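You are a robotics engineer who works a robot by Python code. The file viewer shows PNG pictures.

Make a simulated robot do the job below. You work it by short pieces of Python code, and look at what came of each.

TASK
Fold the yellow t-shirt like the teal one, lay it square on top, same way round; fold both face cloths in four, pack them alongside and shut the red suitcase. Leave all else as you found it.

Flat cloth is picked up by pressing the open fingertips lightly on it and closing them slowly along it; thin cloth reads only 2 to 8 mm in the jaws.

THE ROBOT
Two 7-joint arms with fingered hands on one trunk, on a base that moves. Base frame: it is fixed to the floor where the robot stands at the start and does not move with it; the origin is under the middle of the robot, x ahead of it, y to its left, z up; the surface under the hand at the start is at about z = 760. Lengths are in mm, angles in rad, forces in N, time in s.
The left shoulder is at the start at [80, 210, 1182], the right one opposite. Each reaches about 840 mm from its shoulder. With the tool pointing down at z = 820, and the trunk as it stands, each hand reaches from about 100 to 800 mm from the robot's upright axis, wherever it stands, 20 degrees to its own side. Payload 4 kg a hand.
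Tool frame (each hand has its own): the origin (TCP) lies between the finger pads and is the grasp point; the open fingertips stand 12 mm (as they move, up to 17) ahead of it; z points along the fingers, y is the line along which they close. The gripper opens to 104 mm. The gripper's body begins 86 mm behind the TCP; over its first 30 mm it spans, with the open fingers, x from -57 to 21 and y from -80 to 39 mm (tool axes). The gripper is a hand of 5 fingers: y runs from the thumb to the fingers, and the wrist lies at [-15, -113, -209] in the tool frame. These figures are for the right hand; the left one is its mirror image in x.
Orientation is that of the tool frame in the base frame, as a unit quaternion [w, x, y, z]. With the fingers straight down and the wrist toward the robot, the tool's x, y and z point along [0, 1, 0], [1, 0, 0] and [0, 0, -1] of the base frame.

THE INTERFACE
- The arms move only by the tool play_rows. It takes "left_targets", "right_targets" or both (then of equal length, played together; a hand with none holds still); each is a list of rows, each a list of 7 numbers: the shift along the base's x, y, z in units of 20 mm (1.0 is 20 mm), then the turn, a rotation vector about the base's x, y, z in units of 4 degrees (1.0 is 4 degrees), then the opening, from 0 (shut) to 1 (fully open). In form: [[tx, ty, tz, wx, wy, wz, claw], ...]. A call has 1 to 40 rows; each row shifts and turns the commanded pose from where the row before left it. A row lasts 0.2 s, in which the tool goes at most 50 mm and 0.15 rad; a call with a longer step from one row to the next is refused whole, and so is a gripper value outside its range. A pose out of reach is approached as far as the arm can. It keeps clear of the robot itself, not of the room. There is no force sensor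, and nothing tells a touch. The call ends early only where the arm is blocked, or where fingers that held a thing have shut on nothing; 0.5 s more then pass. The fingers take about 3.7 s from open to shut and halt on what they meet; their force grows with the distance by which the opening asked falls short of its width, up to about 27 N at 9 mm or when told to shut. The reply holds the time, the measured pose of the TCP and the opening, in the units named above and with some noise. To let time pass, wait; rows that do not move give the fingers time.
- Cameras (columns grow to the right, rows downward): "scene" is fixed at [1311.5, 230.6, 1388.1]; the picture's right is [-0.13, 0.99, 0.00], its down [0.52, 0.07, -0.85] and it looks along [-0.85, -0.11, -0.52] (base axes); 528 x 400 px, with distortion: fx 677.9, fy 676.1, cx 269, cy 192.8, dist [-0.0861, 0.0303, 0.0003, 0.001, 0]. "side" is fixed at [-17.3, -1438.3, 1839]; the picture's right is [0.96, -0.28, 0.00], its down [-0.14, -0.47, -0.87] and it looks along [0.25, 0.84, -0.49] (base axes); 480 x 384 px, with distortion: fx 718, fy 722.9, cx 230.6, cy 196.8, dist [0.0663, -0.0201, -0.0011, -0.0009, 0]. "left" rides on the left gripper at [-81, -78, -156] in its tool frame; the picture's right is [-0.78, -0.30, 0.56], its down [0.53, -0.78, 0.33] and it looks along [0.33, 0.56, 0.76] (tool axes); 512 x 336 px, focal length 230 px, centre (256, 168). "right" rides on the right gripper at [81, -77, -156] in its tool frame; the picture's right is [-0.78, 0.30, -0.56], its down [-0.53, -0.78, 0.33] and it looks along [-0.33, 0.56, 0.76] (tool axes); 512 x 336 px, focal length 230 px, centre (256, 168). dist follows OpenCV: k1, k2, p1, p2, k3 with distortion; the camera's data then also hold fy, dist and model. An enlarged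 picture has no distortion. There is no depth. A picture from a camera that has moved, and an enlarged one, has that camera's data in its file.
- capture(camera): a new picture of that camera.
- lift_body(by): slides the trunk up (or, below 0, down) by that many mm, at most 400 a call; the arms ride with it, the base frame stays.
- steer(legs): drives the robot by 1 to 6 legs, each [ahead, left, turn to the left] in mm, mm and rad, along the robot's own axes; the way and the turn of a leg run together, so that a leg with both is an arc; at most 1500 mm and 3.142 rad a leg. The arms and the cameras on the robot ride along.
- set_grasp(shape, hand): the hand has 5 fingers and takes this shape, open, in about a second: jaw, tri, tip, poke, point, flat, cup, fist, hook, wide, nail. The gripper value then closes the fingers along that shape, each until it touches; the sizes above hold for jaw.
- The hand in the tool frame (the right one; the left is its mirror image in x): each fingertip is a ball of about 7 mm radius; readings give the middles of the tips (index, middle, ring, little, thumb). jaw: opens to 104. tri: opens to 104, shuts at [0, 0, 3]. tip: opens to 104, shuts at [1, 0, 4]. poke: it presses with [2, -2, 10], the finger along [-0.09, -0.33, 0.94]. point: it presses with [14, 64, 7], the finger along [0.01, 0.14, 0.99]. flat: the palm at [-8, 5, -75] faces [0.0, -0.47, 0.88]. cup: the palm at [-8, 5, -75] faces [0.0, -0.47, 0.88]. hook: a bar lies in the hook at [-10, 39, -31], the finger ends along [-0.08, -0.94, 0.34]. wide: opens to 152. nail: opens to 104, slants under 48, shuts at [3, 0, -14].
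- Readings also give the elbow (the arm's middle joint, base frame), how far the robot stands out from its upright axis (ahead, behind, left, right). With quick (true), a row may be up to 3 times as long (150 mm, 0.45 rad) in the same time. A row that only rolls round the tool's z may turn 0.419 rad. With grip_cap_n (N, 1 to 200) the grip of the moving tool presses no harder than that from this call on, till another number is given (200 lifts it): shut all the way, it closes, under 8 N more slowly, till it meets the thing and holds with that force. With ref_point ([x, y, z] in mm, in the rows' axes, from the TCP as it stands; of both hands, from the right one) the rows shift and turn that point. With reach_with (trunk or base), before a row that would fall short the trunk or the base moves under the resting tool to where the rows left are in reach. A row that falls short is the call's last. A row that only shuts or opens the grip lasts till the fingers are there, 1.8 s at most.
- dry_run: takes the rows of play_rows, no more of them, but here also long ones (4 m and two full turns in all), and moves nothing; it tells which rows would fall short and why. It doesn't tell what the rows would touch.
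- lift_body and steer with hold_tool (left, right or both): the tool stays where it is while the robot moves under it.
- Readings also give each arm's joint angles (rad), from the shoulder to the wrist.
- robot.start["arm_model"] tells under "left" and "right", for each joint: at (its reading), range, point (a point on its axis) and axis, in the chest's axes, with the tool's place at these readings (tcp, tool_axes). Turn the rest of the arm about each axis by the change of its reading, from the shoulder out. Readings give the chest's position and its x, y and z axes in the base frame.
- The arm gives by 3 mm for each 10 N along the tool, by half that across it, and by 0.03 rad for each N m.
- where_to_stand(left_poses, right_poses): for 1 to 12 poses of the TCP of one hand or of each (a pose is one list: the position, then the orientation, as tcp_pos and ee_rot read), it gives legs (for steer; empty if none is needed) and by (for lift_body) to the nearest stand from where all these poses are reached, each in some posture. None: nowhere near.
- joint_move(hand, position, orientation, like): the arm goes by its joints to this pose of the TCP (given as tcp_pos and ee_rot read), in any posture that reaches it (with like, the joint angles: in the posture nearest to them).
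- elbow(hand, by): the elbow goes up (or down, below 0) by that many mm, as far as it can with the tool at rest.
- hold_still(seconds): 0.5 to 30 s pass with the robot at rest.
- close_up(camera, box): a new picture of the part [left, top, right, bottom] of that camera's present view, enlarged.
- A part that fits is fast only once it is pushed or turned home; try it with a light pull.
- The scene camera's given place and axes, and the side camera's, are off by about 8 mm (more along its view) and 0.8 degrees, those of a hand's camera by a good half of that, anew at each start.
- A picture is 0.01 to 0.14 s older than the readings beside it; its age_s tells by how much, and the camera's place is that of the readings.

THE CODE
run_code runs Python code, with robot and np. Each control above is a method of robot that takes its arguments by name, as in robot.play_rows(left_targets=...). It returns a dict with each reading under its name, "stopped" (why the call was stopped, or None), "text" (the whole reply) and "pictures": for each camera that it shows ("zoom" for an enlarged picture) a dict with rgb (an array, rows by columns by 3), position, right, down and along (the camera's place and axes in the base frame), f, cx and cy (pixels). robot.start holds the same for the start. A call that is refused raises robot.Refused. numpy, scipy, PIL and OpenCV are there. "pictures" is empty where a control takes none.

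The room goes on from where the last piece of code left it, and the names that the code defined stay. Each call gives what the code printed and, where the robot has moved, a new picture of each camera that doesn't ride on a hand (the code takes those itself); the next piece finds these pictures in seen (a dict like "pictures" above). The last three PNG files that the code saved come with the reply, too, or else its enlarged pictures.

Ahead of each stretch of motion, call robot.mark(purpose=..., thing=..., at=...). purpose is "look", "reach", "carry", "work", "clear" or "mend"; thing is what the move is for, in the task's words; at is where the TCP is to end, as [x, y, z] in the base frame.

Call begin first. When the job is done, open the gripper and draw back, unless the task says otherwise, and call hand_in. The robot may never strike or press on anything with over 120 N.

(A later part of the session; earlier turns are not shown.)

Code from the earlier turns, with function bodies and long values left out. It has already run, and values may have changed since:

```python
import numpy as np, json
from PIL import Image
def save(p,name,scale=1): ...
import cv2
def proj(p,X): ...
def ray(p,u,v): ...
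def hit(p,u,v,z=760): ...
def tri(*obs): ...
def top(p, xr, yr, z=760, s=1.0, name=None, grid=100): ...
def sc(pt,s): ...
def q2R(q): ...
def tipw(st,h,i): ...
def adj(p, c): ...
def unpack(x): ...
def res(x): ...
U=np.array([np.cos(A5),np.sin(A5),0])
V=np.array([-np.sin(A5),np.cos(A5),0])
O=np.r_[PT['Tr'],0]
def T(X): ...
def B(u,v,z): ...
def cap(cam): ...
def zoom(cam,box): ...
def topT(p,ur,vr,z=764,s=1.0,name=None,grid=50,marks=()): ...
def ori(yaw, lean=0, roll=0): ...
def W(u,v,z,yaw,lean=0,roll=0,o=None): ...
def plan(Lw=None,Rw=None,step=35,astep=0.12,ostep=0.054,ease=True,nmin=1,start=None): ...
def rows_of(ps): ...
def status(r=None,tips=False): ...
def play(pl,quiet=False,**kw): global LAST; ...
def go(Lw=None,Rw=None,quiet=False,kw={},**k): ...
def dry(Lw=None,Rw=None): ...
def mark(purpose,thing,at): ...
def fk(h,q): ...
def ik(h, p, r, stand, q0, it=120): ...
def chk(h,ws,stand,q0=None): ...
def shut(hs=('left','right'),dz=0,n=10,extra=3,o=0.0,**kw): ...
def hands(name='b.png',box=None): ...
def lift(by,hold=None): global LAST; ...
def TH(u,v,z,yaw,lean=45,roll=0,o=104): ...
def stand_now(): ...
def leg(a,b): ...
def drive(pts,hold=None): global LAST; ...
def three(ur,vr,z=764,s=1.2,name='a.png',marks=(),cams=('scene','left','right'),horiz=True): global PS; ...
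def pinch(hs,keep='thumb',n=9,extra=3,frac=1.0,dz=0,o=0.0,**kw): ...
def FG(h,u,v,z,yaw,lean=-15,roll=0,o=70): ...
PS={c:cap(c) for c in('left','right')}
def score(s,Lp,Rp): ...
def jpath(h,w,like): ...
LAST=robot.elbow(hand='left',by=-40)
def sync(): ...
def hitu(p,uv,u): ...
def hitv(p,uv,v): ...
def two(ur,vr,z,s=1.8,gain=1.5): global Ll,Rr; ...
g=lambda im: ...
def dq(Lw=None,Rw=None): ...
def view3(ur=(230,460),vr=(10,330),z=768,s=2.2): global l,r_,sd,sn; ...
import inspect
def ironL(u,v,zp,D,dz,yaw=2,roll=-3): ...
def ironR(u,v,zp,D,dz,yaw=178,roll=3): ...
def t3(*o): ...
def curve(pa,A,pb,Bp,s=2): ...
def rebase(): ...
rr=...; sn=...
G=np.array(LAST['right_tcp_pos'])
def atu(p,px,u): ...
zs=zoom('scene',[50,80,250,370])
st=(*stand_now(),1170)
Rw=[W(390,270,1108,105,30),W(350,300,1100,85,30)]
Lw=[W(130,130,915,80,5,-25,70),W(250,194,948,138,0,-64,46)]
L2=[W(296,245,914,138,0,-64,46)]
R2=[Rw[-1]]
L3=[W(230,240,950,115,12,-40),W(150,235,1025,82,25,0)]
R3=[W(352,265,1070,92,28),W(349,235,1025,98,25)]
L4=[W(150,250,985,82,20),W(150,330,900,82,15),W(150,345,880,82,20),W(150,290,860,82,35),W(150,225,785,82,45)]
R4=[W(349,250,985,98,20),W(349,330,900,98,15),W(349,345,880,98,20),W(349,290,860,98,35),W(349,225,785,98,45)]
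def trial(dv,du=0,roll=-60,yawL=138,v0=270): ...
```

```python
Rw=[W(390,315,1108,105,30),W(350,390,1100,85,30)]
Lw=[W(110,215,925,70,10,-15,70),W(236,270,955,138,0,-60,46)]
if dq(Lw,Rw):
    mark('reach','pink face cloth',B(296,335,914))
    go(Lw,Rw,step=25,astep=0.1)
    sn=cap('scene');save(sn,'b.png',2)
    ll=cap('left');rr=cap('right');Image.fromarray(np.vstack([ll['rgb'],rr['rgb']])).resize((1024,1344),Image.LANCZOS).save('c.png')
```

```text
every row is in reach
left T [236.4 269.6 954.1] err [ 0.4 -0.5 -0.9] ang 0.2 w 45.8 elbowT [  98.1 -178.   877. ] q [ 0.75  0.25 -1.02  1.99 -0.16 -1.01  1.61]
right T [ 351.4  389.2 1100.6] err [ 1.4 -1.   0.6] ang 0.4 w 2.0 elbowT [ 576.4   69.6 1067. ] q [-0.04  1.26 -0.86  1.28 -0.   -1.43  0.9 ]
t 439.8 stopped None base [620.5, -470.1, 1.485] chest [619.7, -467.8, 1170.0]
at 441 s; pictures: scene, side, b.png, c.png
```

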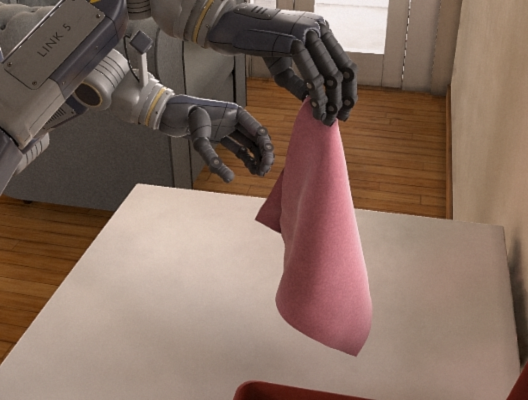

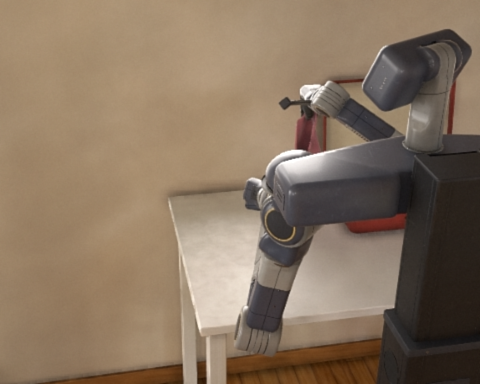

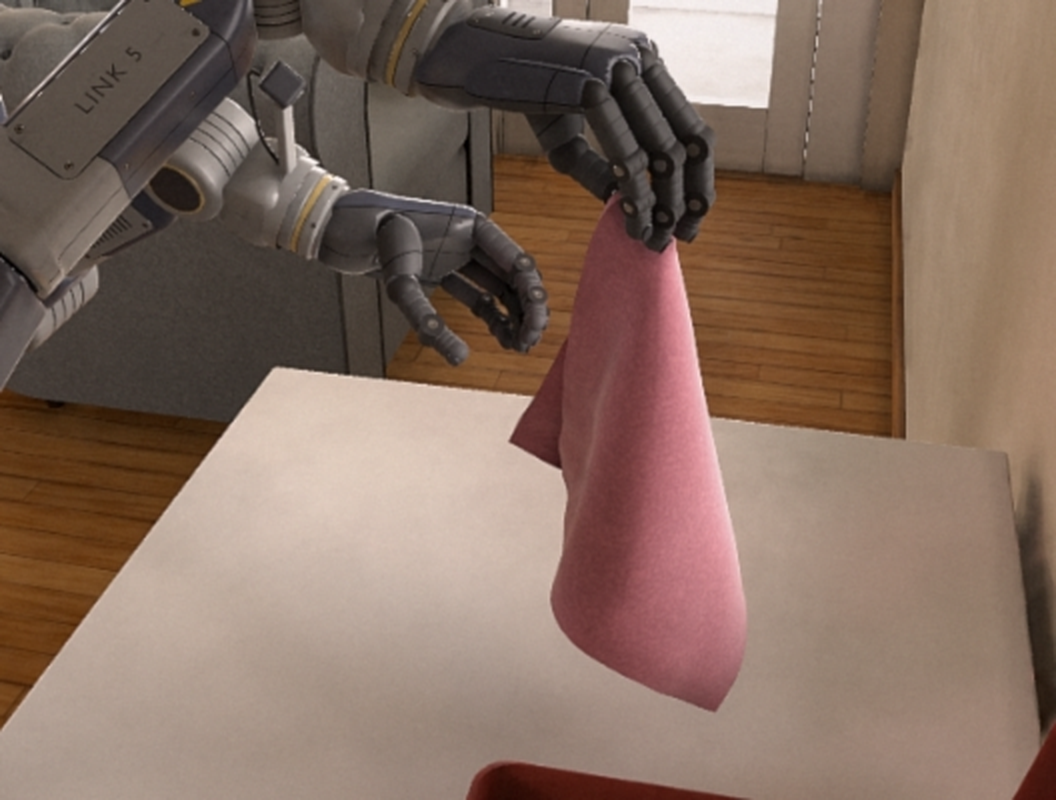

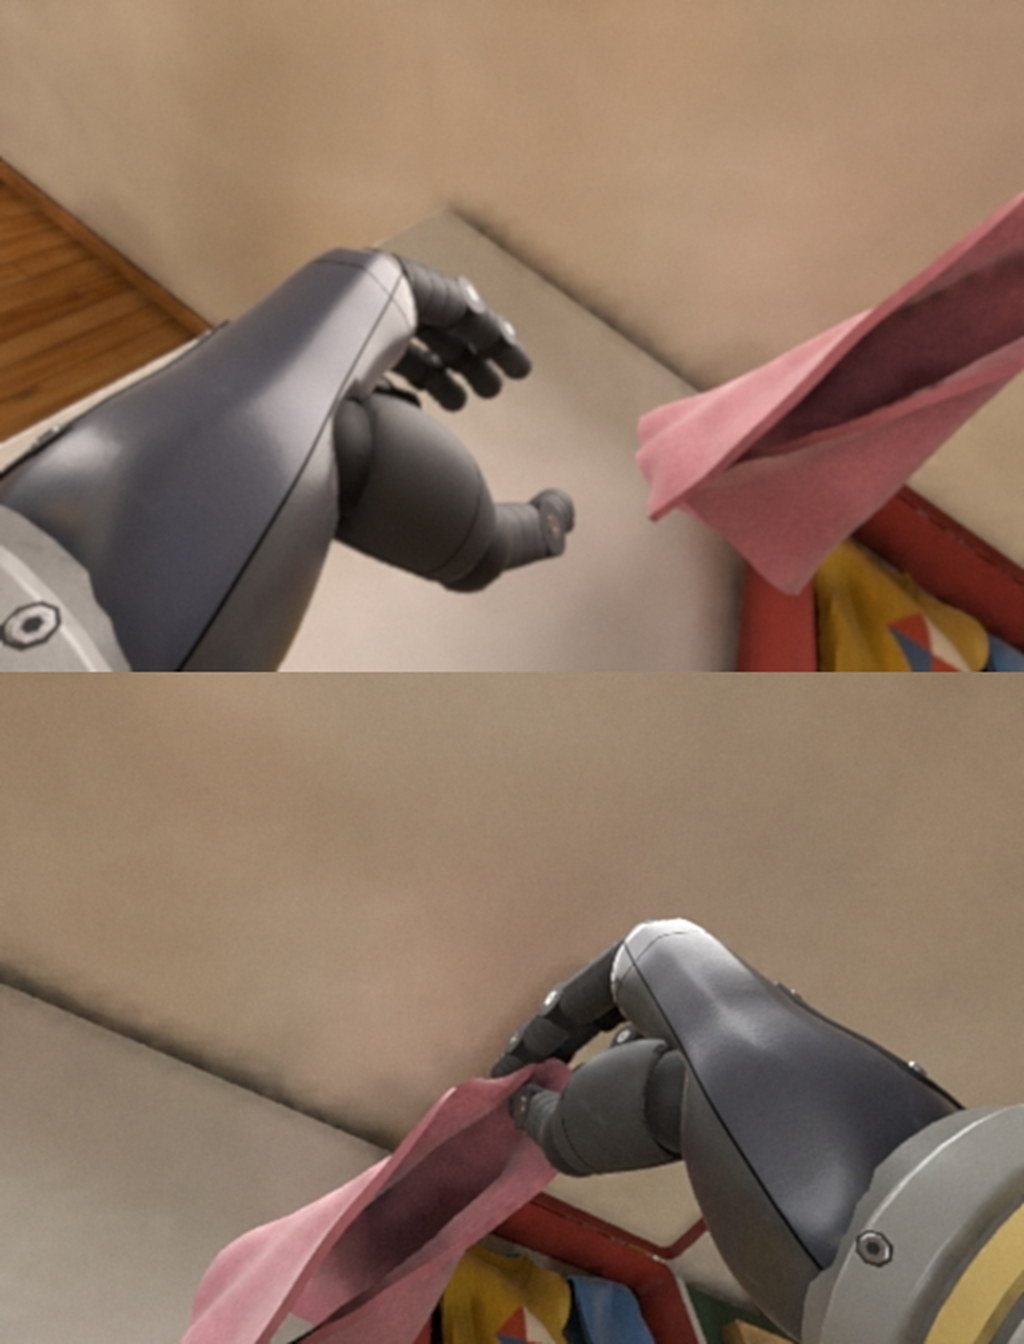

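```python
zl=zoom('left',[290,150,470,310]);zs=zoom('scene',[230,130,330,250]);save(zl,'a.png',2);save(zs,'b.png',2)
C2=t3((sn,*sc((510,441),2)),(ll,*sc((653,519),2)))
print('upper');curve(sn,[(527,410),(545,376),(562,345)],ll,[(653,519),(720,470),(780,415),(860,335),(940,265)])
print('lower');curve(sn,[(535,454),(558,466)],ll,[(653,519),(648,490),(638,460),(640,420)])
print('bottom');t3((sn,*sc((716,711),2)),(ll,*sc((640,420),2)))
```

```text
[312.3 298.3 924.8] [0.7 0.7]
upper
(527, 410) [315.8 309.5 950.9] [0.1 0.1]
(545, 376) [318.  321.1 977.5] [0. 0.]
(562, 345) [ 318.7  331.4 1000.3] [0. 0.]
lower
(535, 454) [312.3 313.5 916.8] [0. 0.]
(558, 466) [311.4 327.9 909.3] [0. 0.]
bottom
[349.1 461.1 792.4] [31.2 31.2]
at 441 s; pictures: a.png, b.png
```

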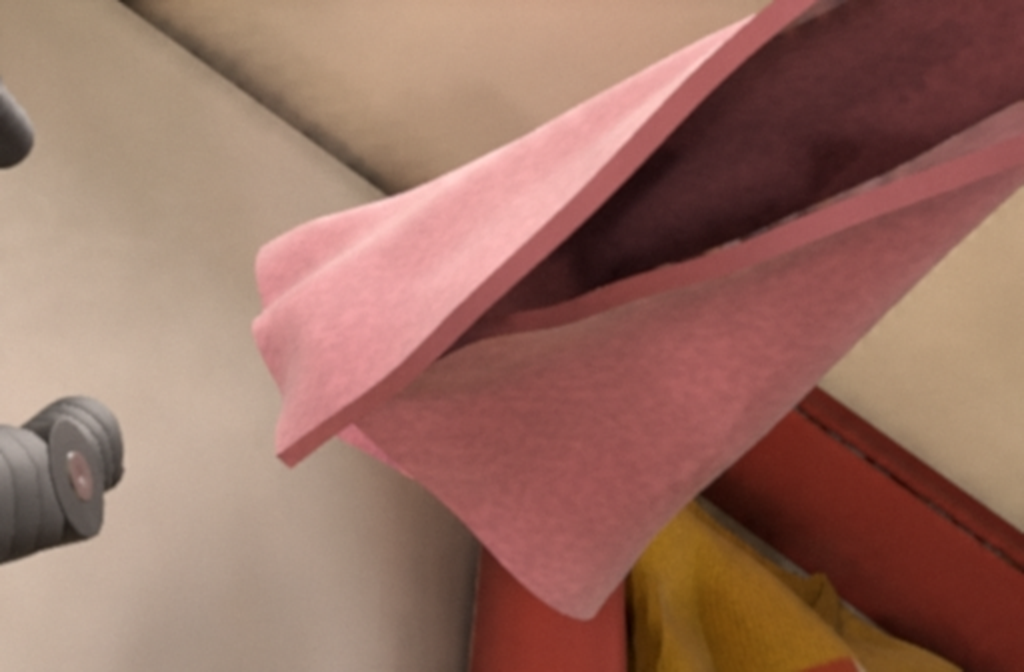

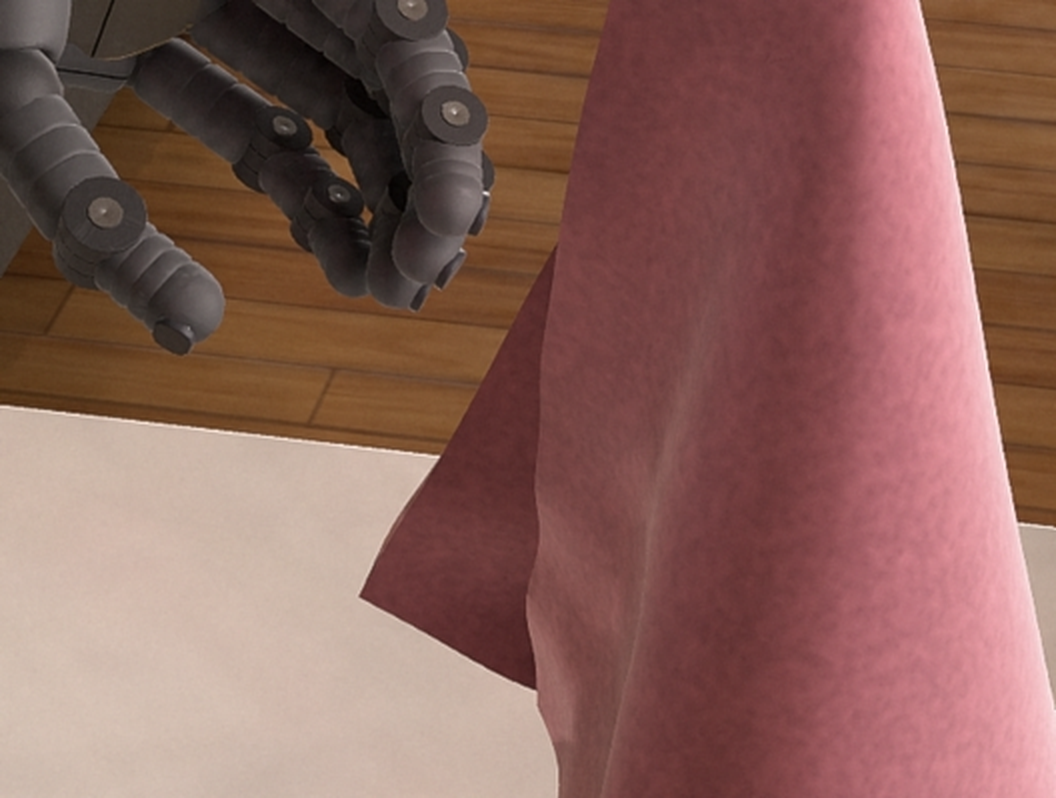

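```python
print('right wing');curve(zs,[(540,400),(535,500),(528,600)],zl,[(1020,140),(880,190),(740,250),(600,300),(480,335),(400,390),(340,430)])
Lw=[W(285,268,962,156,0,-62,50),W(305,305,950,160,0,-62,48),W(314,325,941,160,0,-62,44)]
L3=[W(240,330,965,125,12,-40),W(150,300,1025,82,25,0)];R3=[W(352,360,1075,92,28),W(349,300,1025,98,25)]
if dq(Lw+L3,None):
    go(Lw,None,step=18)
    zl=zoom('left',[190,130,390,310]);zs=zoom('scene',[210,130,330,250]);save(zl,'a.png',2);save(zs,'b.png',2)
```

```text
right wing
(540, 400) [341.5 337.3 990.2] [0.1 0.1]
(535, 500) [333.5 334.9 964.6] [0. 0.]
(528, 600) [331.5 333.4 941.9] [0. 0.]
every row is in reach
left T [313.6 323.7 941.4] err [-0.5 -1.3  0.4] ang 0.3 w 44.0 elbowT [124.6 -56.2 915. ] q [ 0.08  0.6  -0.94  1.56 -0.62 -1.45  2.43]
right T [ 351.9  389.5 1100.8] err [ 1.9 -0.7  0.8] ang 0.5 w 2.0 elbowT [ 577.3   70.7 1067. ] q [-0.04  1.26 -0.86  1.28 -0.   -1.43  0.9 ]
t 443.8 stopped None base [620.5, -470.1, 1.485] chest [620.0, -467.3, 1169.6]
at 444 s; pictures: scene, side, a.png, b.png
```

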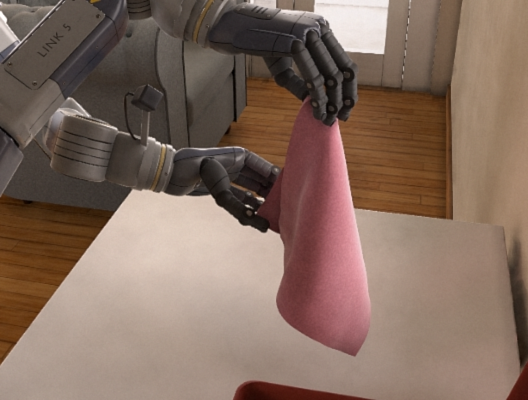

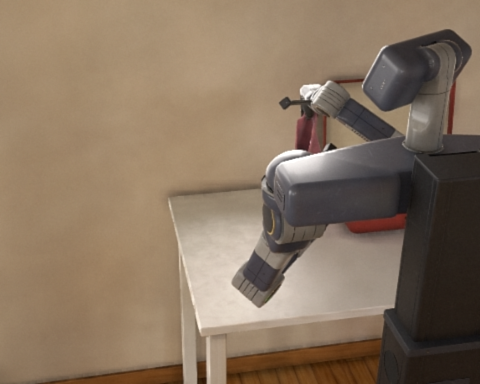

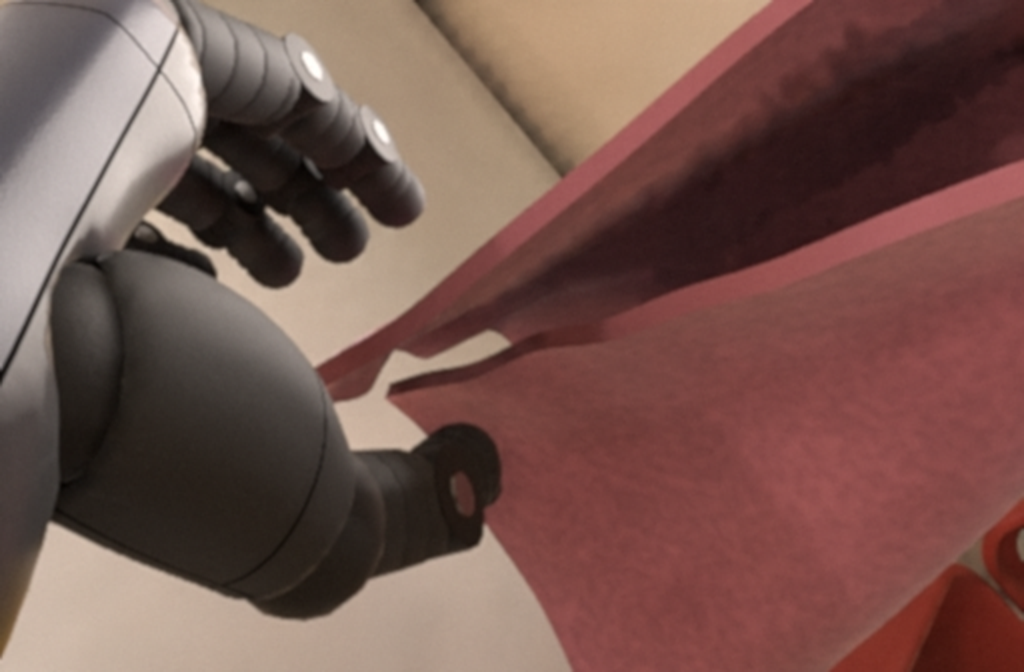

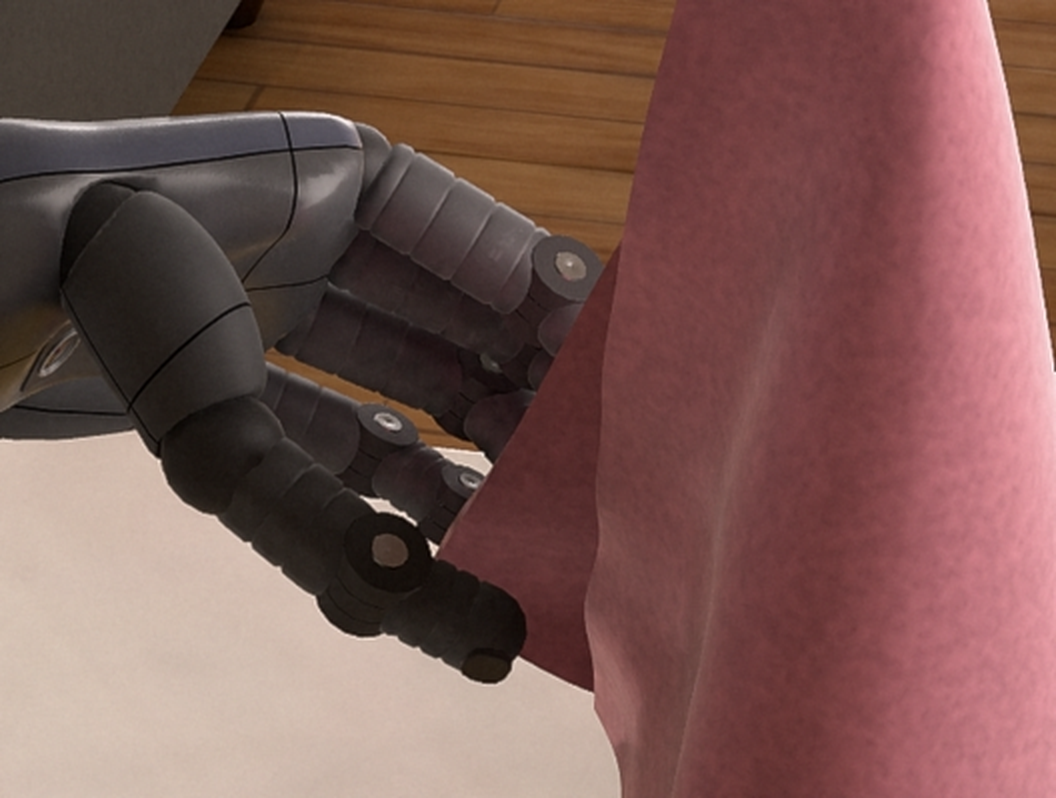

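```python
pinch(['left'],keep=None,n=8,extra=3)
status(tips=True)
zl=zoom('left',[190,130,390,310]);save(zl,'a.png',2)
print(np.linalg.norm(np.array(LAST['left_tcp_pos'])-np.array(LAST['right_tcp_pos'])))
```

```text
left T [313.8 324.2 941.4] err [-0.3 -0.8  0.4] ang 0.2 w 1.6 elbowT [124.5 -55.2 915. ] q [ 0.08  0.6  -0.94  1.56 -0.62 -1.45  2.43]
   tips [[-2.9, 7.7, 4.0], [11.3, 9.8, 4.2], [27.8, 2.9, 0.6], [43.0, 5.9, -11.6], [4.1, -1.1, -0.5]] z [935.1, 922.4, 909.5, 901.8, 931.0]
right T [ 351.8  389.4 1100.2] err [ 1.8 -0.8  0.2] ang 0.5 w 2.0 elbowT [ 577.3   69.7 1066. ] q [-0.04  1.26 -0.86  1.28 -0.   -1.43  0.9 ]
   tips [[3.6, 9.3, 3.6], [-11.2, 15.1, 6.6], [-27.0, 4.6, 1.1], [-42.0, 6.4, -12.1], [-8.5, -0.4, -2.1]] z [1094.7, 1095.0, 1094.7, 1107.1, 1094.9]
t 447.9 stopped None base [620.5, -470.1, 1.485] chest [620.0, -467.3, 1169.6]
175.82081788002245
at 449 s; pictures: scene, side, a.png
```

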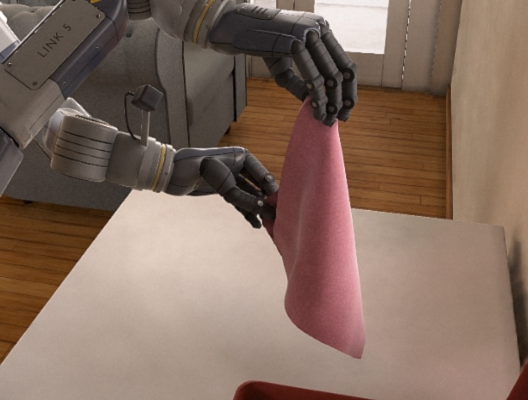

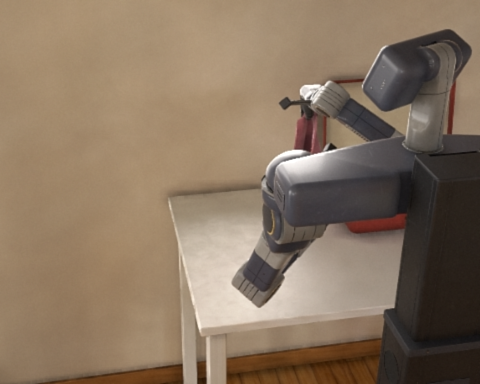

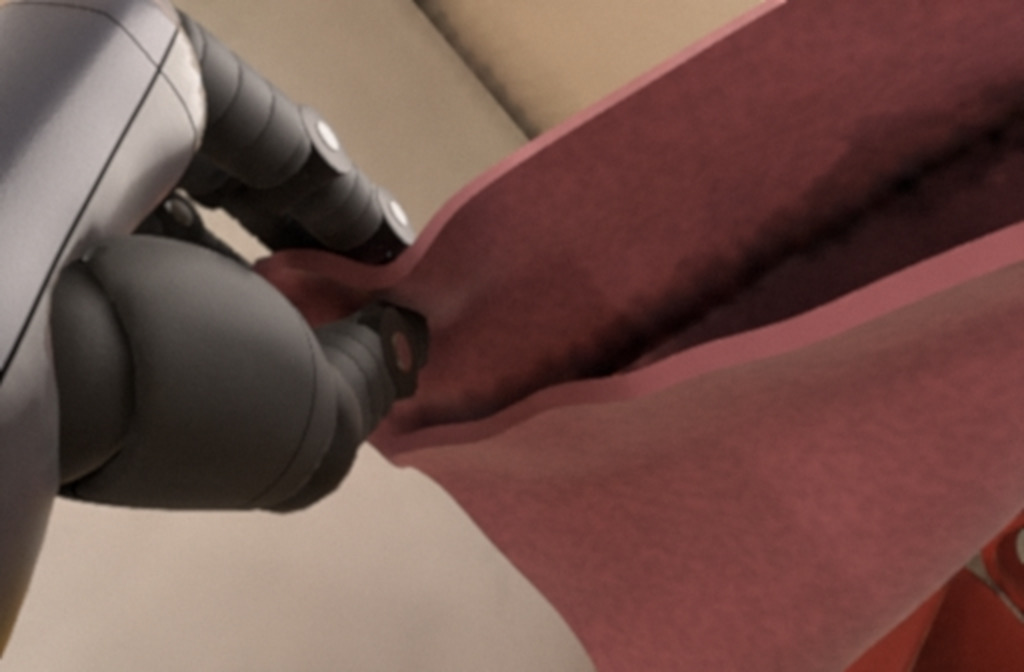

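```python
L3=[W(270,320,950,140,5,-50),W(205,312,985,108,15,-25),W(162,300,1035,78,25,0)];R3=[W(350,370,1088,88,29),W(346,335,1065,95,27),W(340,300,1035,102,25)]
pl=plan(L3,R3,step=22,astep=0.1)
print(np.round([np.linalg.norm(a[0]-b[0]) for a,b in zip(pl['left'],pl['right'])]))
if dq(L3,R3):
    mark('work','pink face cloth',B(162,300,1035))
    play(pl)
    sn=cap('scene');save(sn,'b.png',2)
    ll=cap('left');rr=cap('right');Image.fromarray(np.vstack([ll['rgb'],rr['rgb']])).resize((1024,1344),Image.LANCZOS).save('c.png')
```

```text
[176. 175. 173. 171. 169. 167. 166. 165. 164. 163. 163. 163. 164. 165.
 166. 167. 170. 173. 176. 178.]
every row is in reach
left T [ 162.7  299.2 1034.5] err [ 0.6 -0.9 -0.5] ang 0.3 w 1.4 elbowT [ -64.6  -73.8 1016. ] q [ 0.94  1.06 -1.1   1.86  0.69 -1.12  0.44]
right T [ 339.4  298.9 1036. ] err [-0.7 -1.1  1. ] ang 0.4 w 2.0 elbowT [ 622.8   31.5 1000. ] q [ 0.13  1.01 -0.92  1.68  0.15 -1.41  0.74]
t 453.5 stopped None base [620.5, -470.1, 1.485] chest [619.2, -467.5, 1170.1]
at 455 s; pictures: scene, side, b.png, c.png
```

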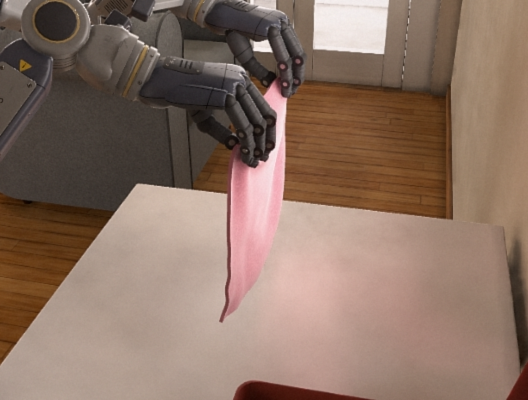

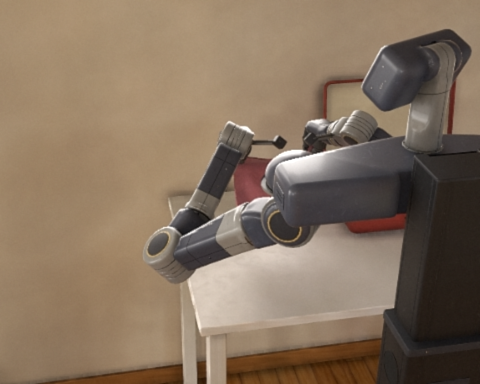

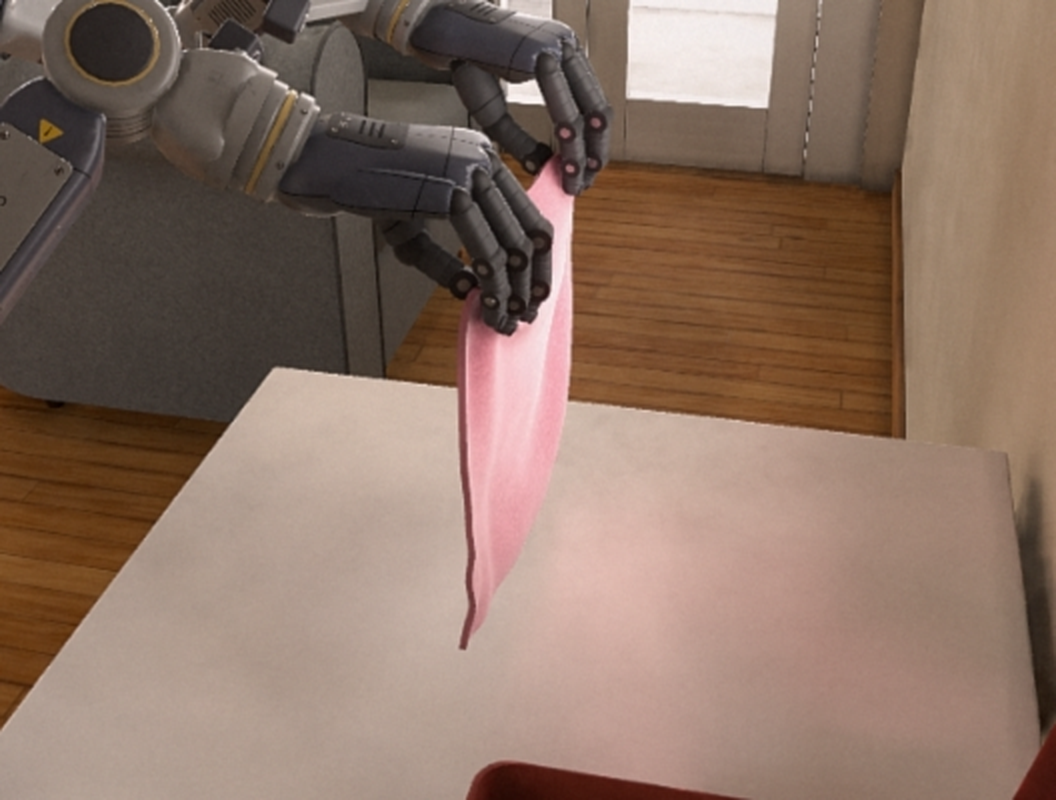

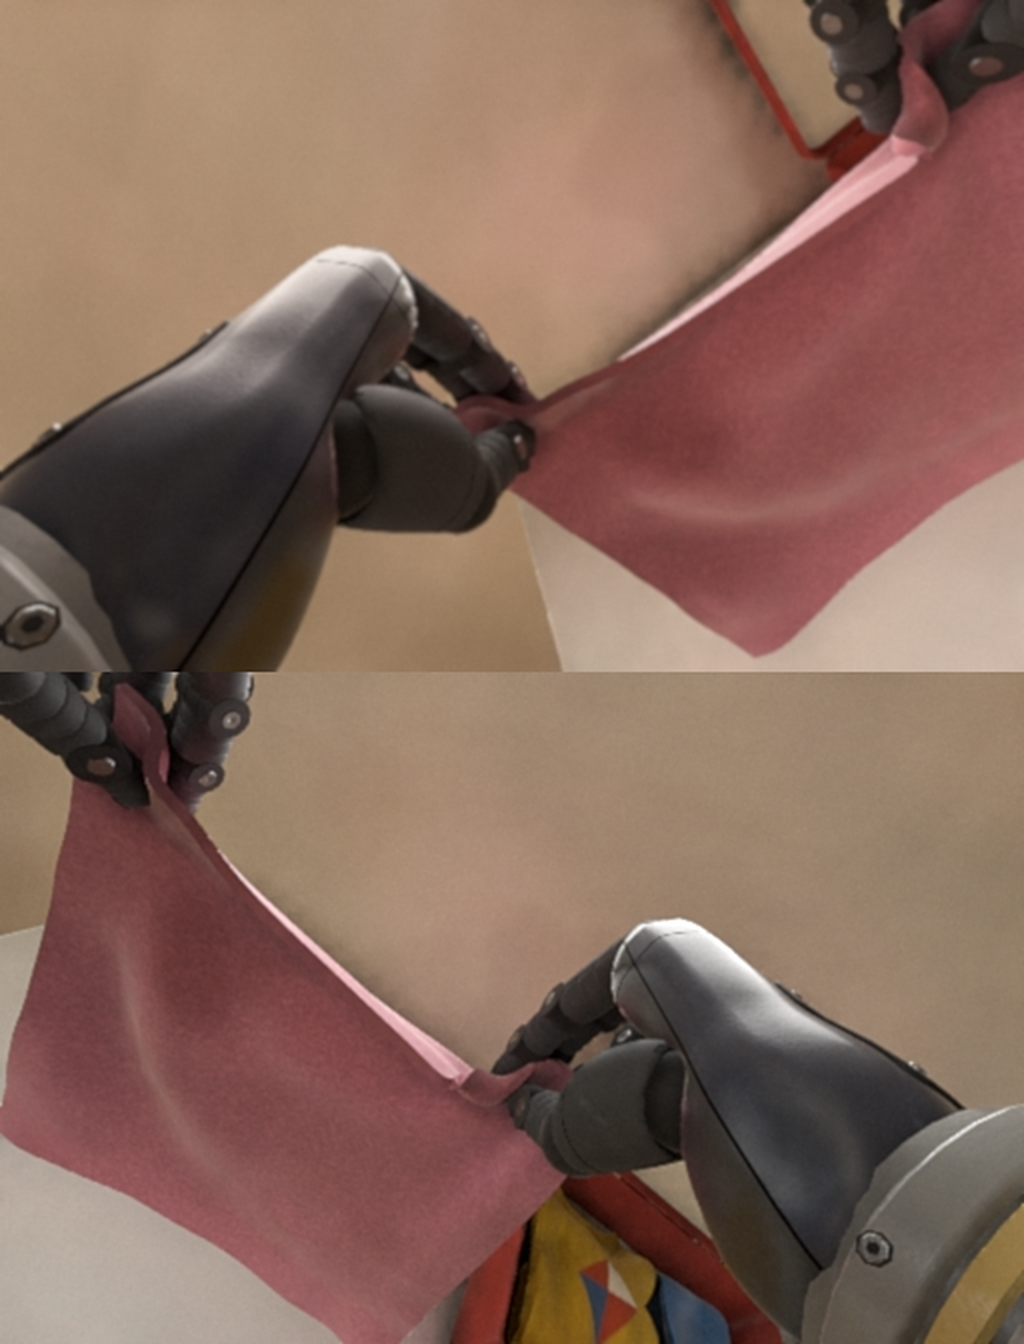

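```python
print('BL');BL=t3((ll,*sc((757,657),2)),(rr,*sc((0,463),2)))
print('BR at u');
for u in (360,375,390,405): X=atu(sn,sc((463,648),2),u);print(T(X),proj(rr,X)*2)
print('bottom edge');curve(ll,[(800,630),(880,560),(960,495),(1020,462)],rr,[(0,463),(60,495),(130,522),(230,575),(290,625),(345,668)])
print('left edge');curve(ll,[(520,497),(600,550),(680,605)],rr,[(75,110),(62,185),(30,285),(8,380),(0,440)])
print('TL');t3((rr,*sc((122,13),2)),(ll,*sc((440,405),2)))
print('right edge');curve(rr,[(560,505),(500,555),(440,625),(408,668)],sn,[(470,295),(459,340),(460,420),(466,510),(470,590),(463,648)])
print('top edge');curve(ll,[(620,362),(720,292),(820,222),(915,155)],rr,[(165,110),(220,182),(300,260),(380,345),(455,408)])
zs=zoom('side',[210,110,350,220]);save(zs,'a.png',2)
```

```text
BL
[153.9 292.4 783.8] [0.9 0.9]
BR at u
[360.  275.9 791.4] [274.74372745 675.63098091]
[375.  280.5 805.6] [308.69148301 674.1233362 ]
[390.  285.  819.8] [342.7023651  672.61288799]
[405.  289.6 834.1] [376.77654995 671.09962845]
bottom edge
(800, 630) [187.5 284.7 806.4] [0. 0.]
(880, 560) [242.6 270.8 859.7] [0. 0.]
(960, 495) [289.5 273.3 864.4] [0. 0.]
(1020, 462) [294.2 246.4 925.8] [0. 0.]
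left edge
(520, 497) [ 138.4  303.4 1003.4] [0.1 0.1]
(600, 550) [145.9 294.7 955.4] [0.1 0.1]
(680, 605) [152.5 286.8 894.2] [0.1 0.1]
TL
[ 150.2  299.  1064.5] [1.8 1.8]
right edge
(560, 505) [ 377.9  286.6 1029.3] [0.1 0.1]
(500, 555) [382.3 286.8 984.4] [0. 0.]
(440, 625) [403.6 294.8 901.7] [0. 0.]
(408, 668) [417.1 293.7 849. ] [0. 0.]
top edge
(620, 362) [204.7 634.7 763.6] [0. 0.]
(720, 292) [308.2 479.  879.1] [0. 0.]
(820, 222) [ 287.8  285.5 1034.9] [0. 0.]
(915, 155) [ 284.7  242.7 1069.3] [0. 0.]
at 455 s; pictures: a.png
```

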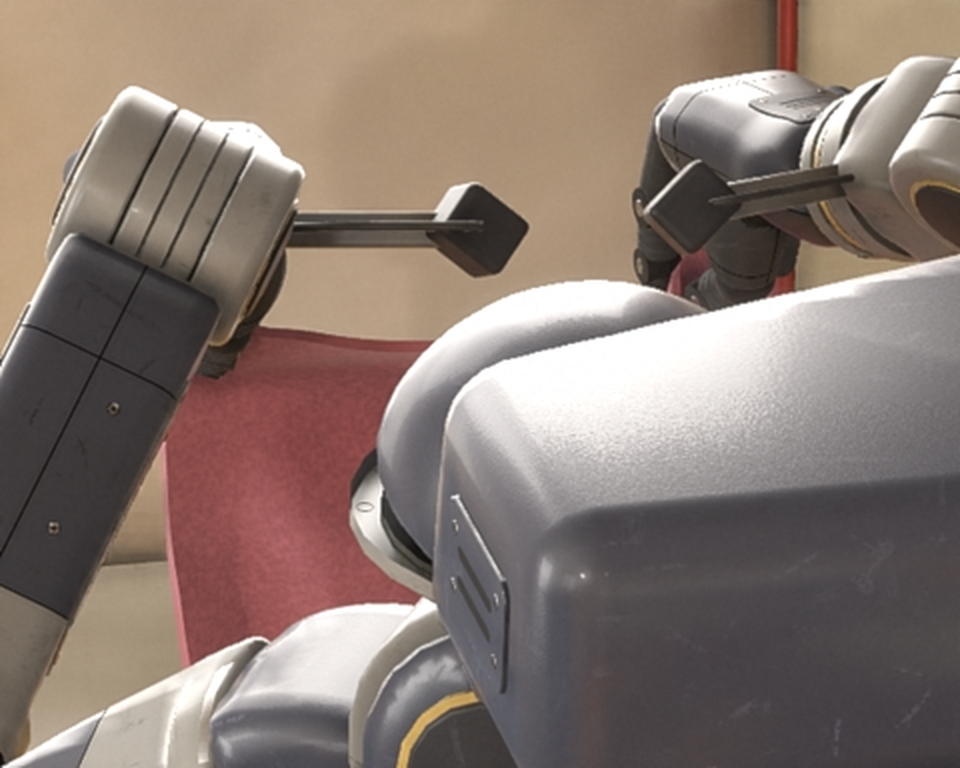

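```python
def frontT(p,ur,zr,v,s=1.5,grid=50):
    us=np.arange(ur[0],ur[1],1/s);zs_=np.arange(zr[1],zr[0],-1/s);UU,ZZ=np.meshgrid(us,zs_)
    Pw=O+UU[...,None]*U+v*V+ZZ[...,None]*np.array([0,0,1.])
    uv=np.nan_to_num(proj(p,Pw),nan=-100).astype(np.float32)
    im=cv2.remap(np.ascontiguousarray(p['rgb']).astype(np.uint8),uv[...,0],uv[...,1],cv2.INTER_CUBIC);ov=im.copy()
    for x in range(int(np.ceil(ur[0]/grid)*grid),ur[1],grid): c=int((x-ur[0])*s);cv2.line(ov,(c,0),(c,9999),(0,255,255),1);cv2.putText(im,str(x),(c+2,12),0,0.4,(0,255,255),1)
    for y in range(int(np.ceil(zr[0]/grid)*grid),zr[1],grid): c=int((zr[1]-y)*s);cv2.line(ov,(0,c),(9999,c),(0,255,255),1);cv2.putText(im,str(y),(2,c-2),0,0.4,(0,255,255),1)
    return cv2.addWeighted(im,0.8,ov,0.2,0)
ll=cap('left');rr=cap('right');sd=zoom('side',[200,110,380,254]);sn=cap('scene')
Image.fromarray(np.hstack([frontT(p,(100,440),(760,1100),293) for p in(ll,rr,sd)])).save('a.png')
zs=zoom('scene',[190,60,330,340]);save(zs,'b.png',2)
```

```text
at 455 s; pictures: a.png, b.png
```

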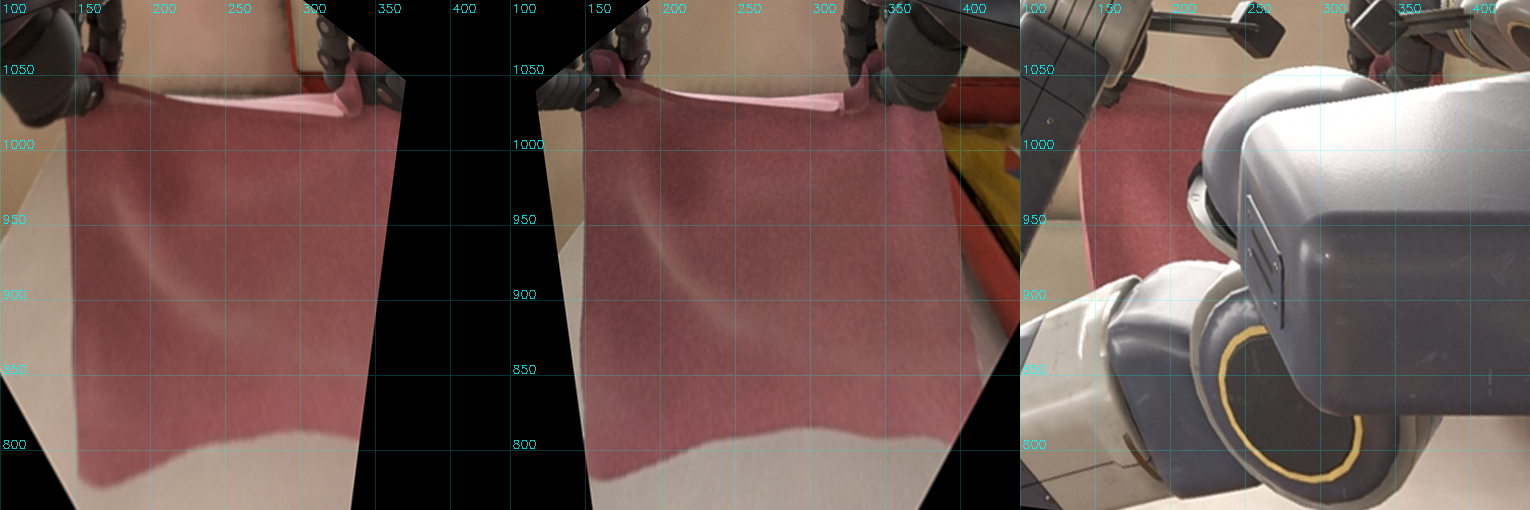

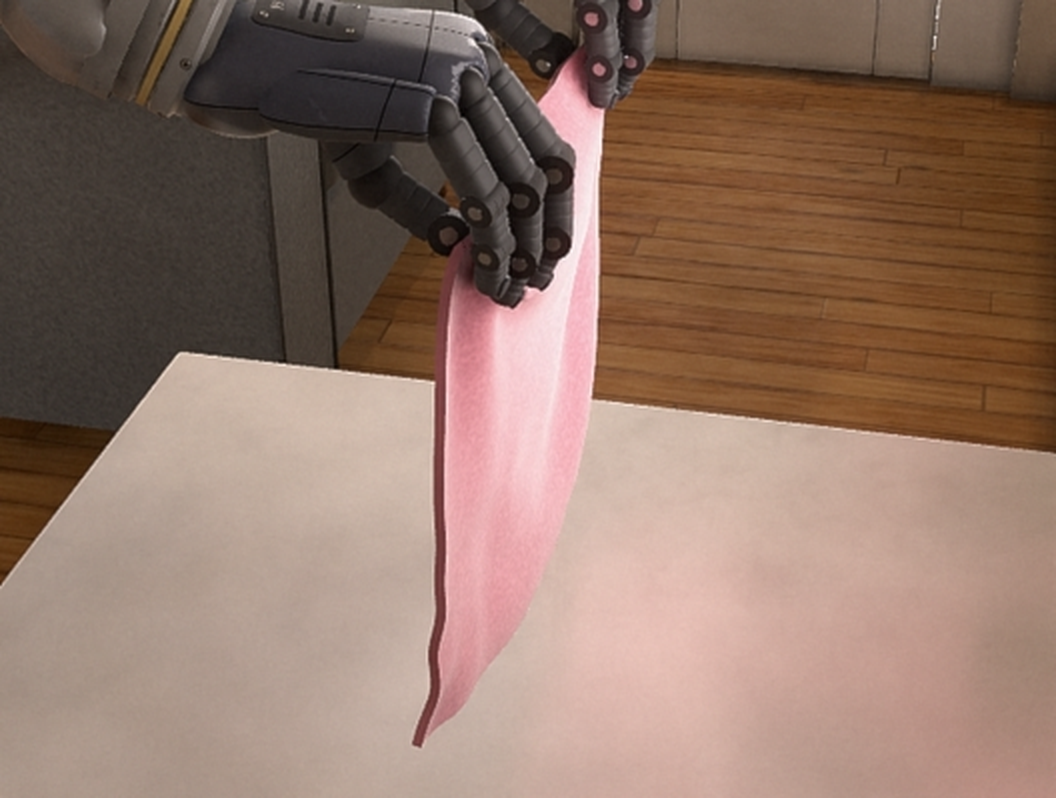

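```python
def both(v,z,lean,uc=245,sp=175,dv=0,yaw=12,o=None):
    return W(uc-sp/2,v+dv,z,90-yaw,lean,0,o),W(uc+sp/2,v,z,90+yaw,lean,0,o)
pts=[both(255,1032,24,248),both(240,1012,22),both(290,982,20),both(365,935,16),both(420,890,12),both(428,868,12)]
fin=[both(385,858,18),both(340,830,26),both(300,790,35)]
Lw,Rw=[p[0] for p in pts],[p[1] for p in pts]
if dq(Lw+[p[0] for p in fin],Rw+[p[1] for p in fin]):
    mark('work','pink face cloth',Rw[-1][0])
    go(Lw,Rw,step=22)
    three((100,450),(200,480),z=763,s=1.45)
    sn=zoom('scene',[130,130,430,400]);save(sn,'b.png',2)
```

```text
every row is in reach
left T [157.7 427.2 868.8] err [ 0.1 -0.8  0.8] ang 0.5 w 1.6 elbowT [  -2.6   -2.1 1023. ] q [ 0.57  1.08 -1.16  1.02  0.82 -0.77  0.18]
right T [332.5 426.5 869.3] err [-0.1 -1.5  1.3] ang 0.5 w 2.0 elbowT [ 573.4   46.3 1017. ] q [-0.06  1.08 -0.89  0.8   0.32 -0.88  0.58]
t 459.2 stopped None base [620.5, -470.1, 1.485] chest [619.3, -466.7, 1170.3]
at 459 s; pictures: scene, side, a.png, b.png
```

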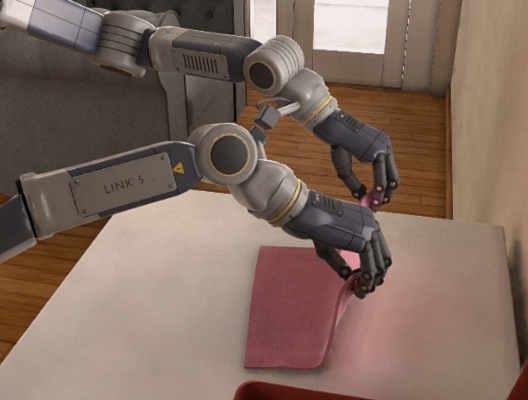

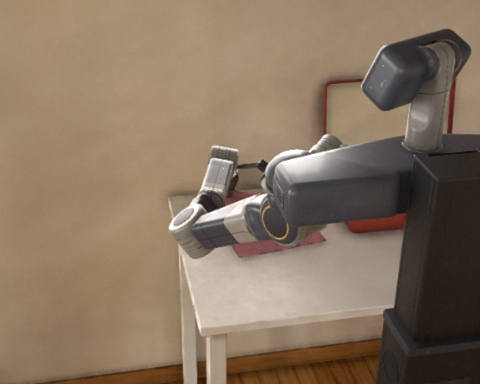

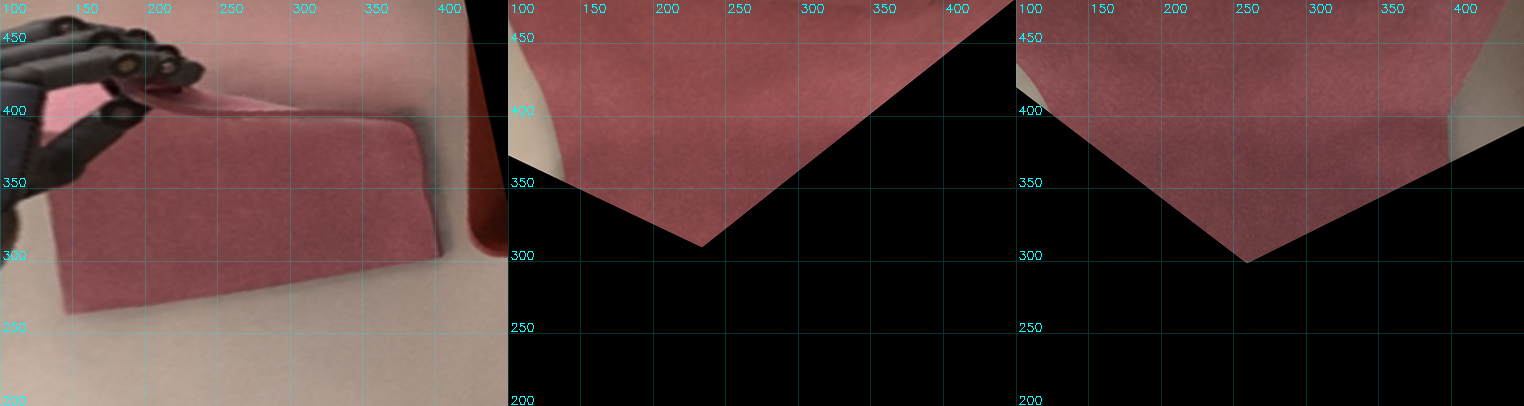

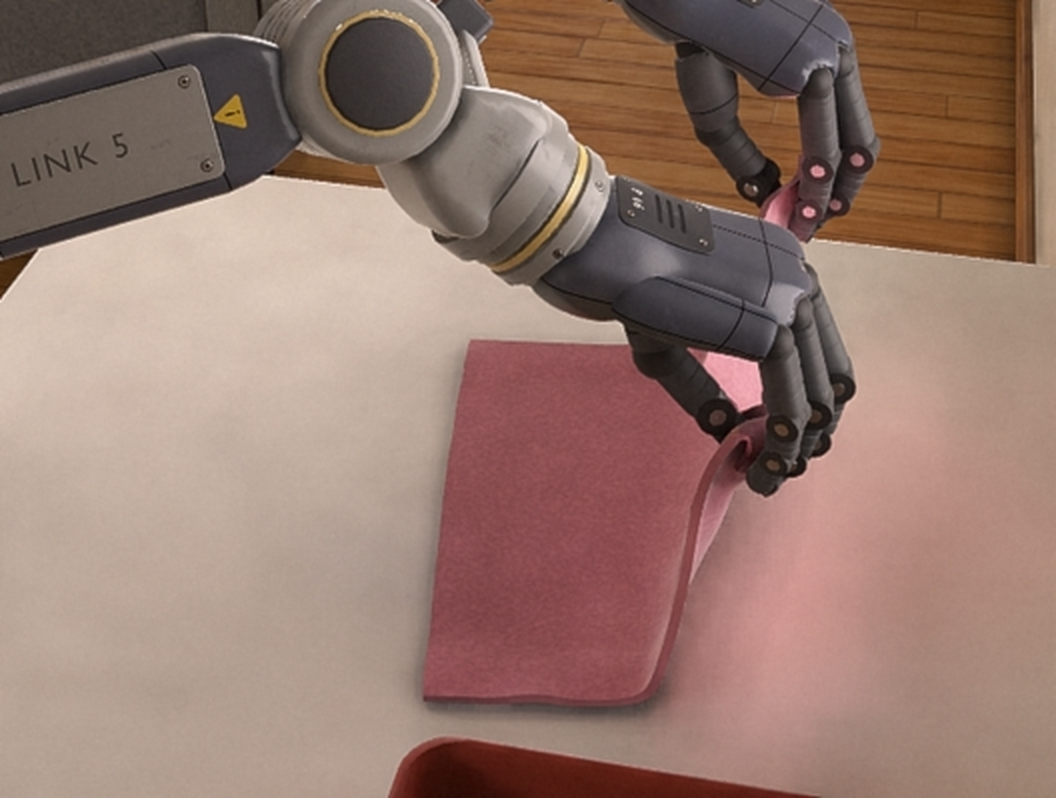

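```python
Lw=[W(157,398,861,80,15),W(159,352,843,84,21),W(162,316,815,88,26),W(163,300,797,89,28)]
Rw=[W(332,416,849,104,15),W(333,384,834,108,21),W(334,358,812,112,26),W(335,345,797,113,28)]
if dq(Lw,Rw):
    mark('work','pink face cloth',Rw[-1][0])
    go(Lw,Rw,step=16)
    three((100,450),(200,480),z=768,s=1.45)
    sn=zoom('scene',[130,180,380,400]);save(sn,'b.png',2)
    Image.fromarray(np.vstack([PS['left']['rgb'],PS['right']['rgb']])).resize((896,1176),Image.LANCZOS).save('c.png')
```

```text
every row is in reach
left T [163.7 299.  797.3] err [ 0.6 -1.   0.3] ang 0.4 w 1.6 elbowT [  57.7 -186.5  886. ] q [ 1.11  0.35 -1.36  1.58 -0.1  -0.57  0.48]
right T [334.3 342.8 798.3] err [-0.9 -2.1  1.3] ang 0.5 w 2.0 elbowT [627.7 -58.4 917. ] q [ 0.23  0.6  -1.03  1.22 -0.05 -0.51  0.62]
t 462.1 stopped None base [620.5, -470.1, 1.485] chest [619.7, -468.1, 1169.5]
at 462 s; pictures: scene, side, a.png, b.png, c.png
```

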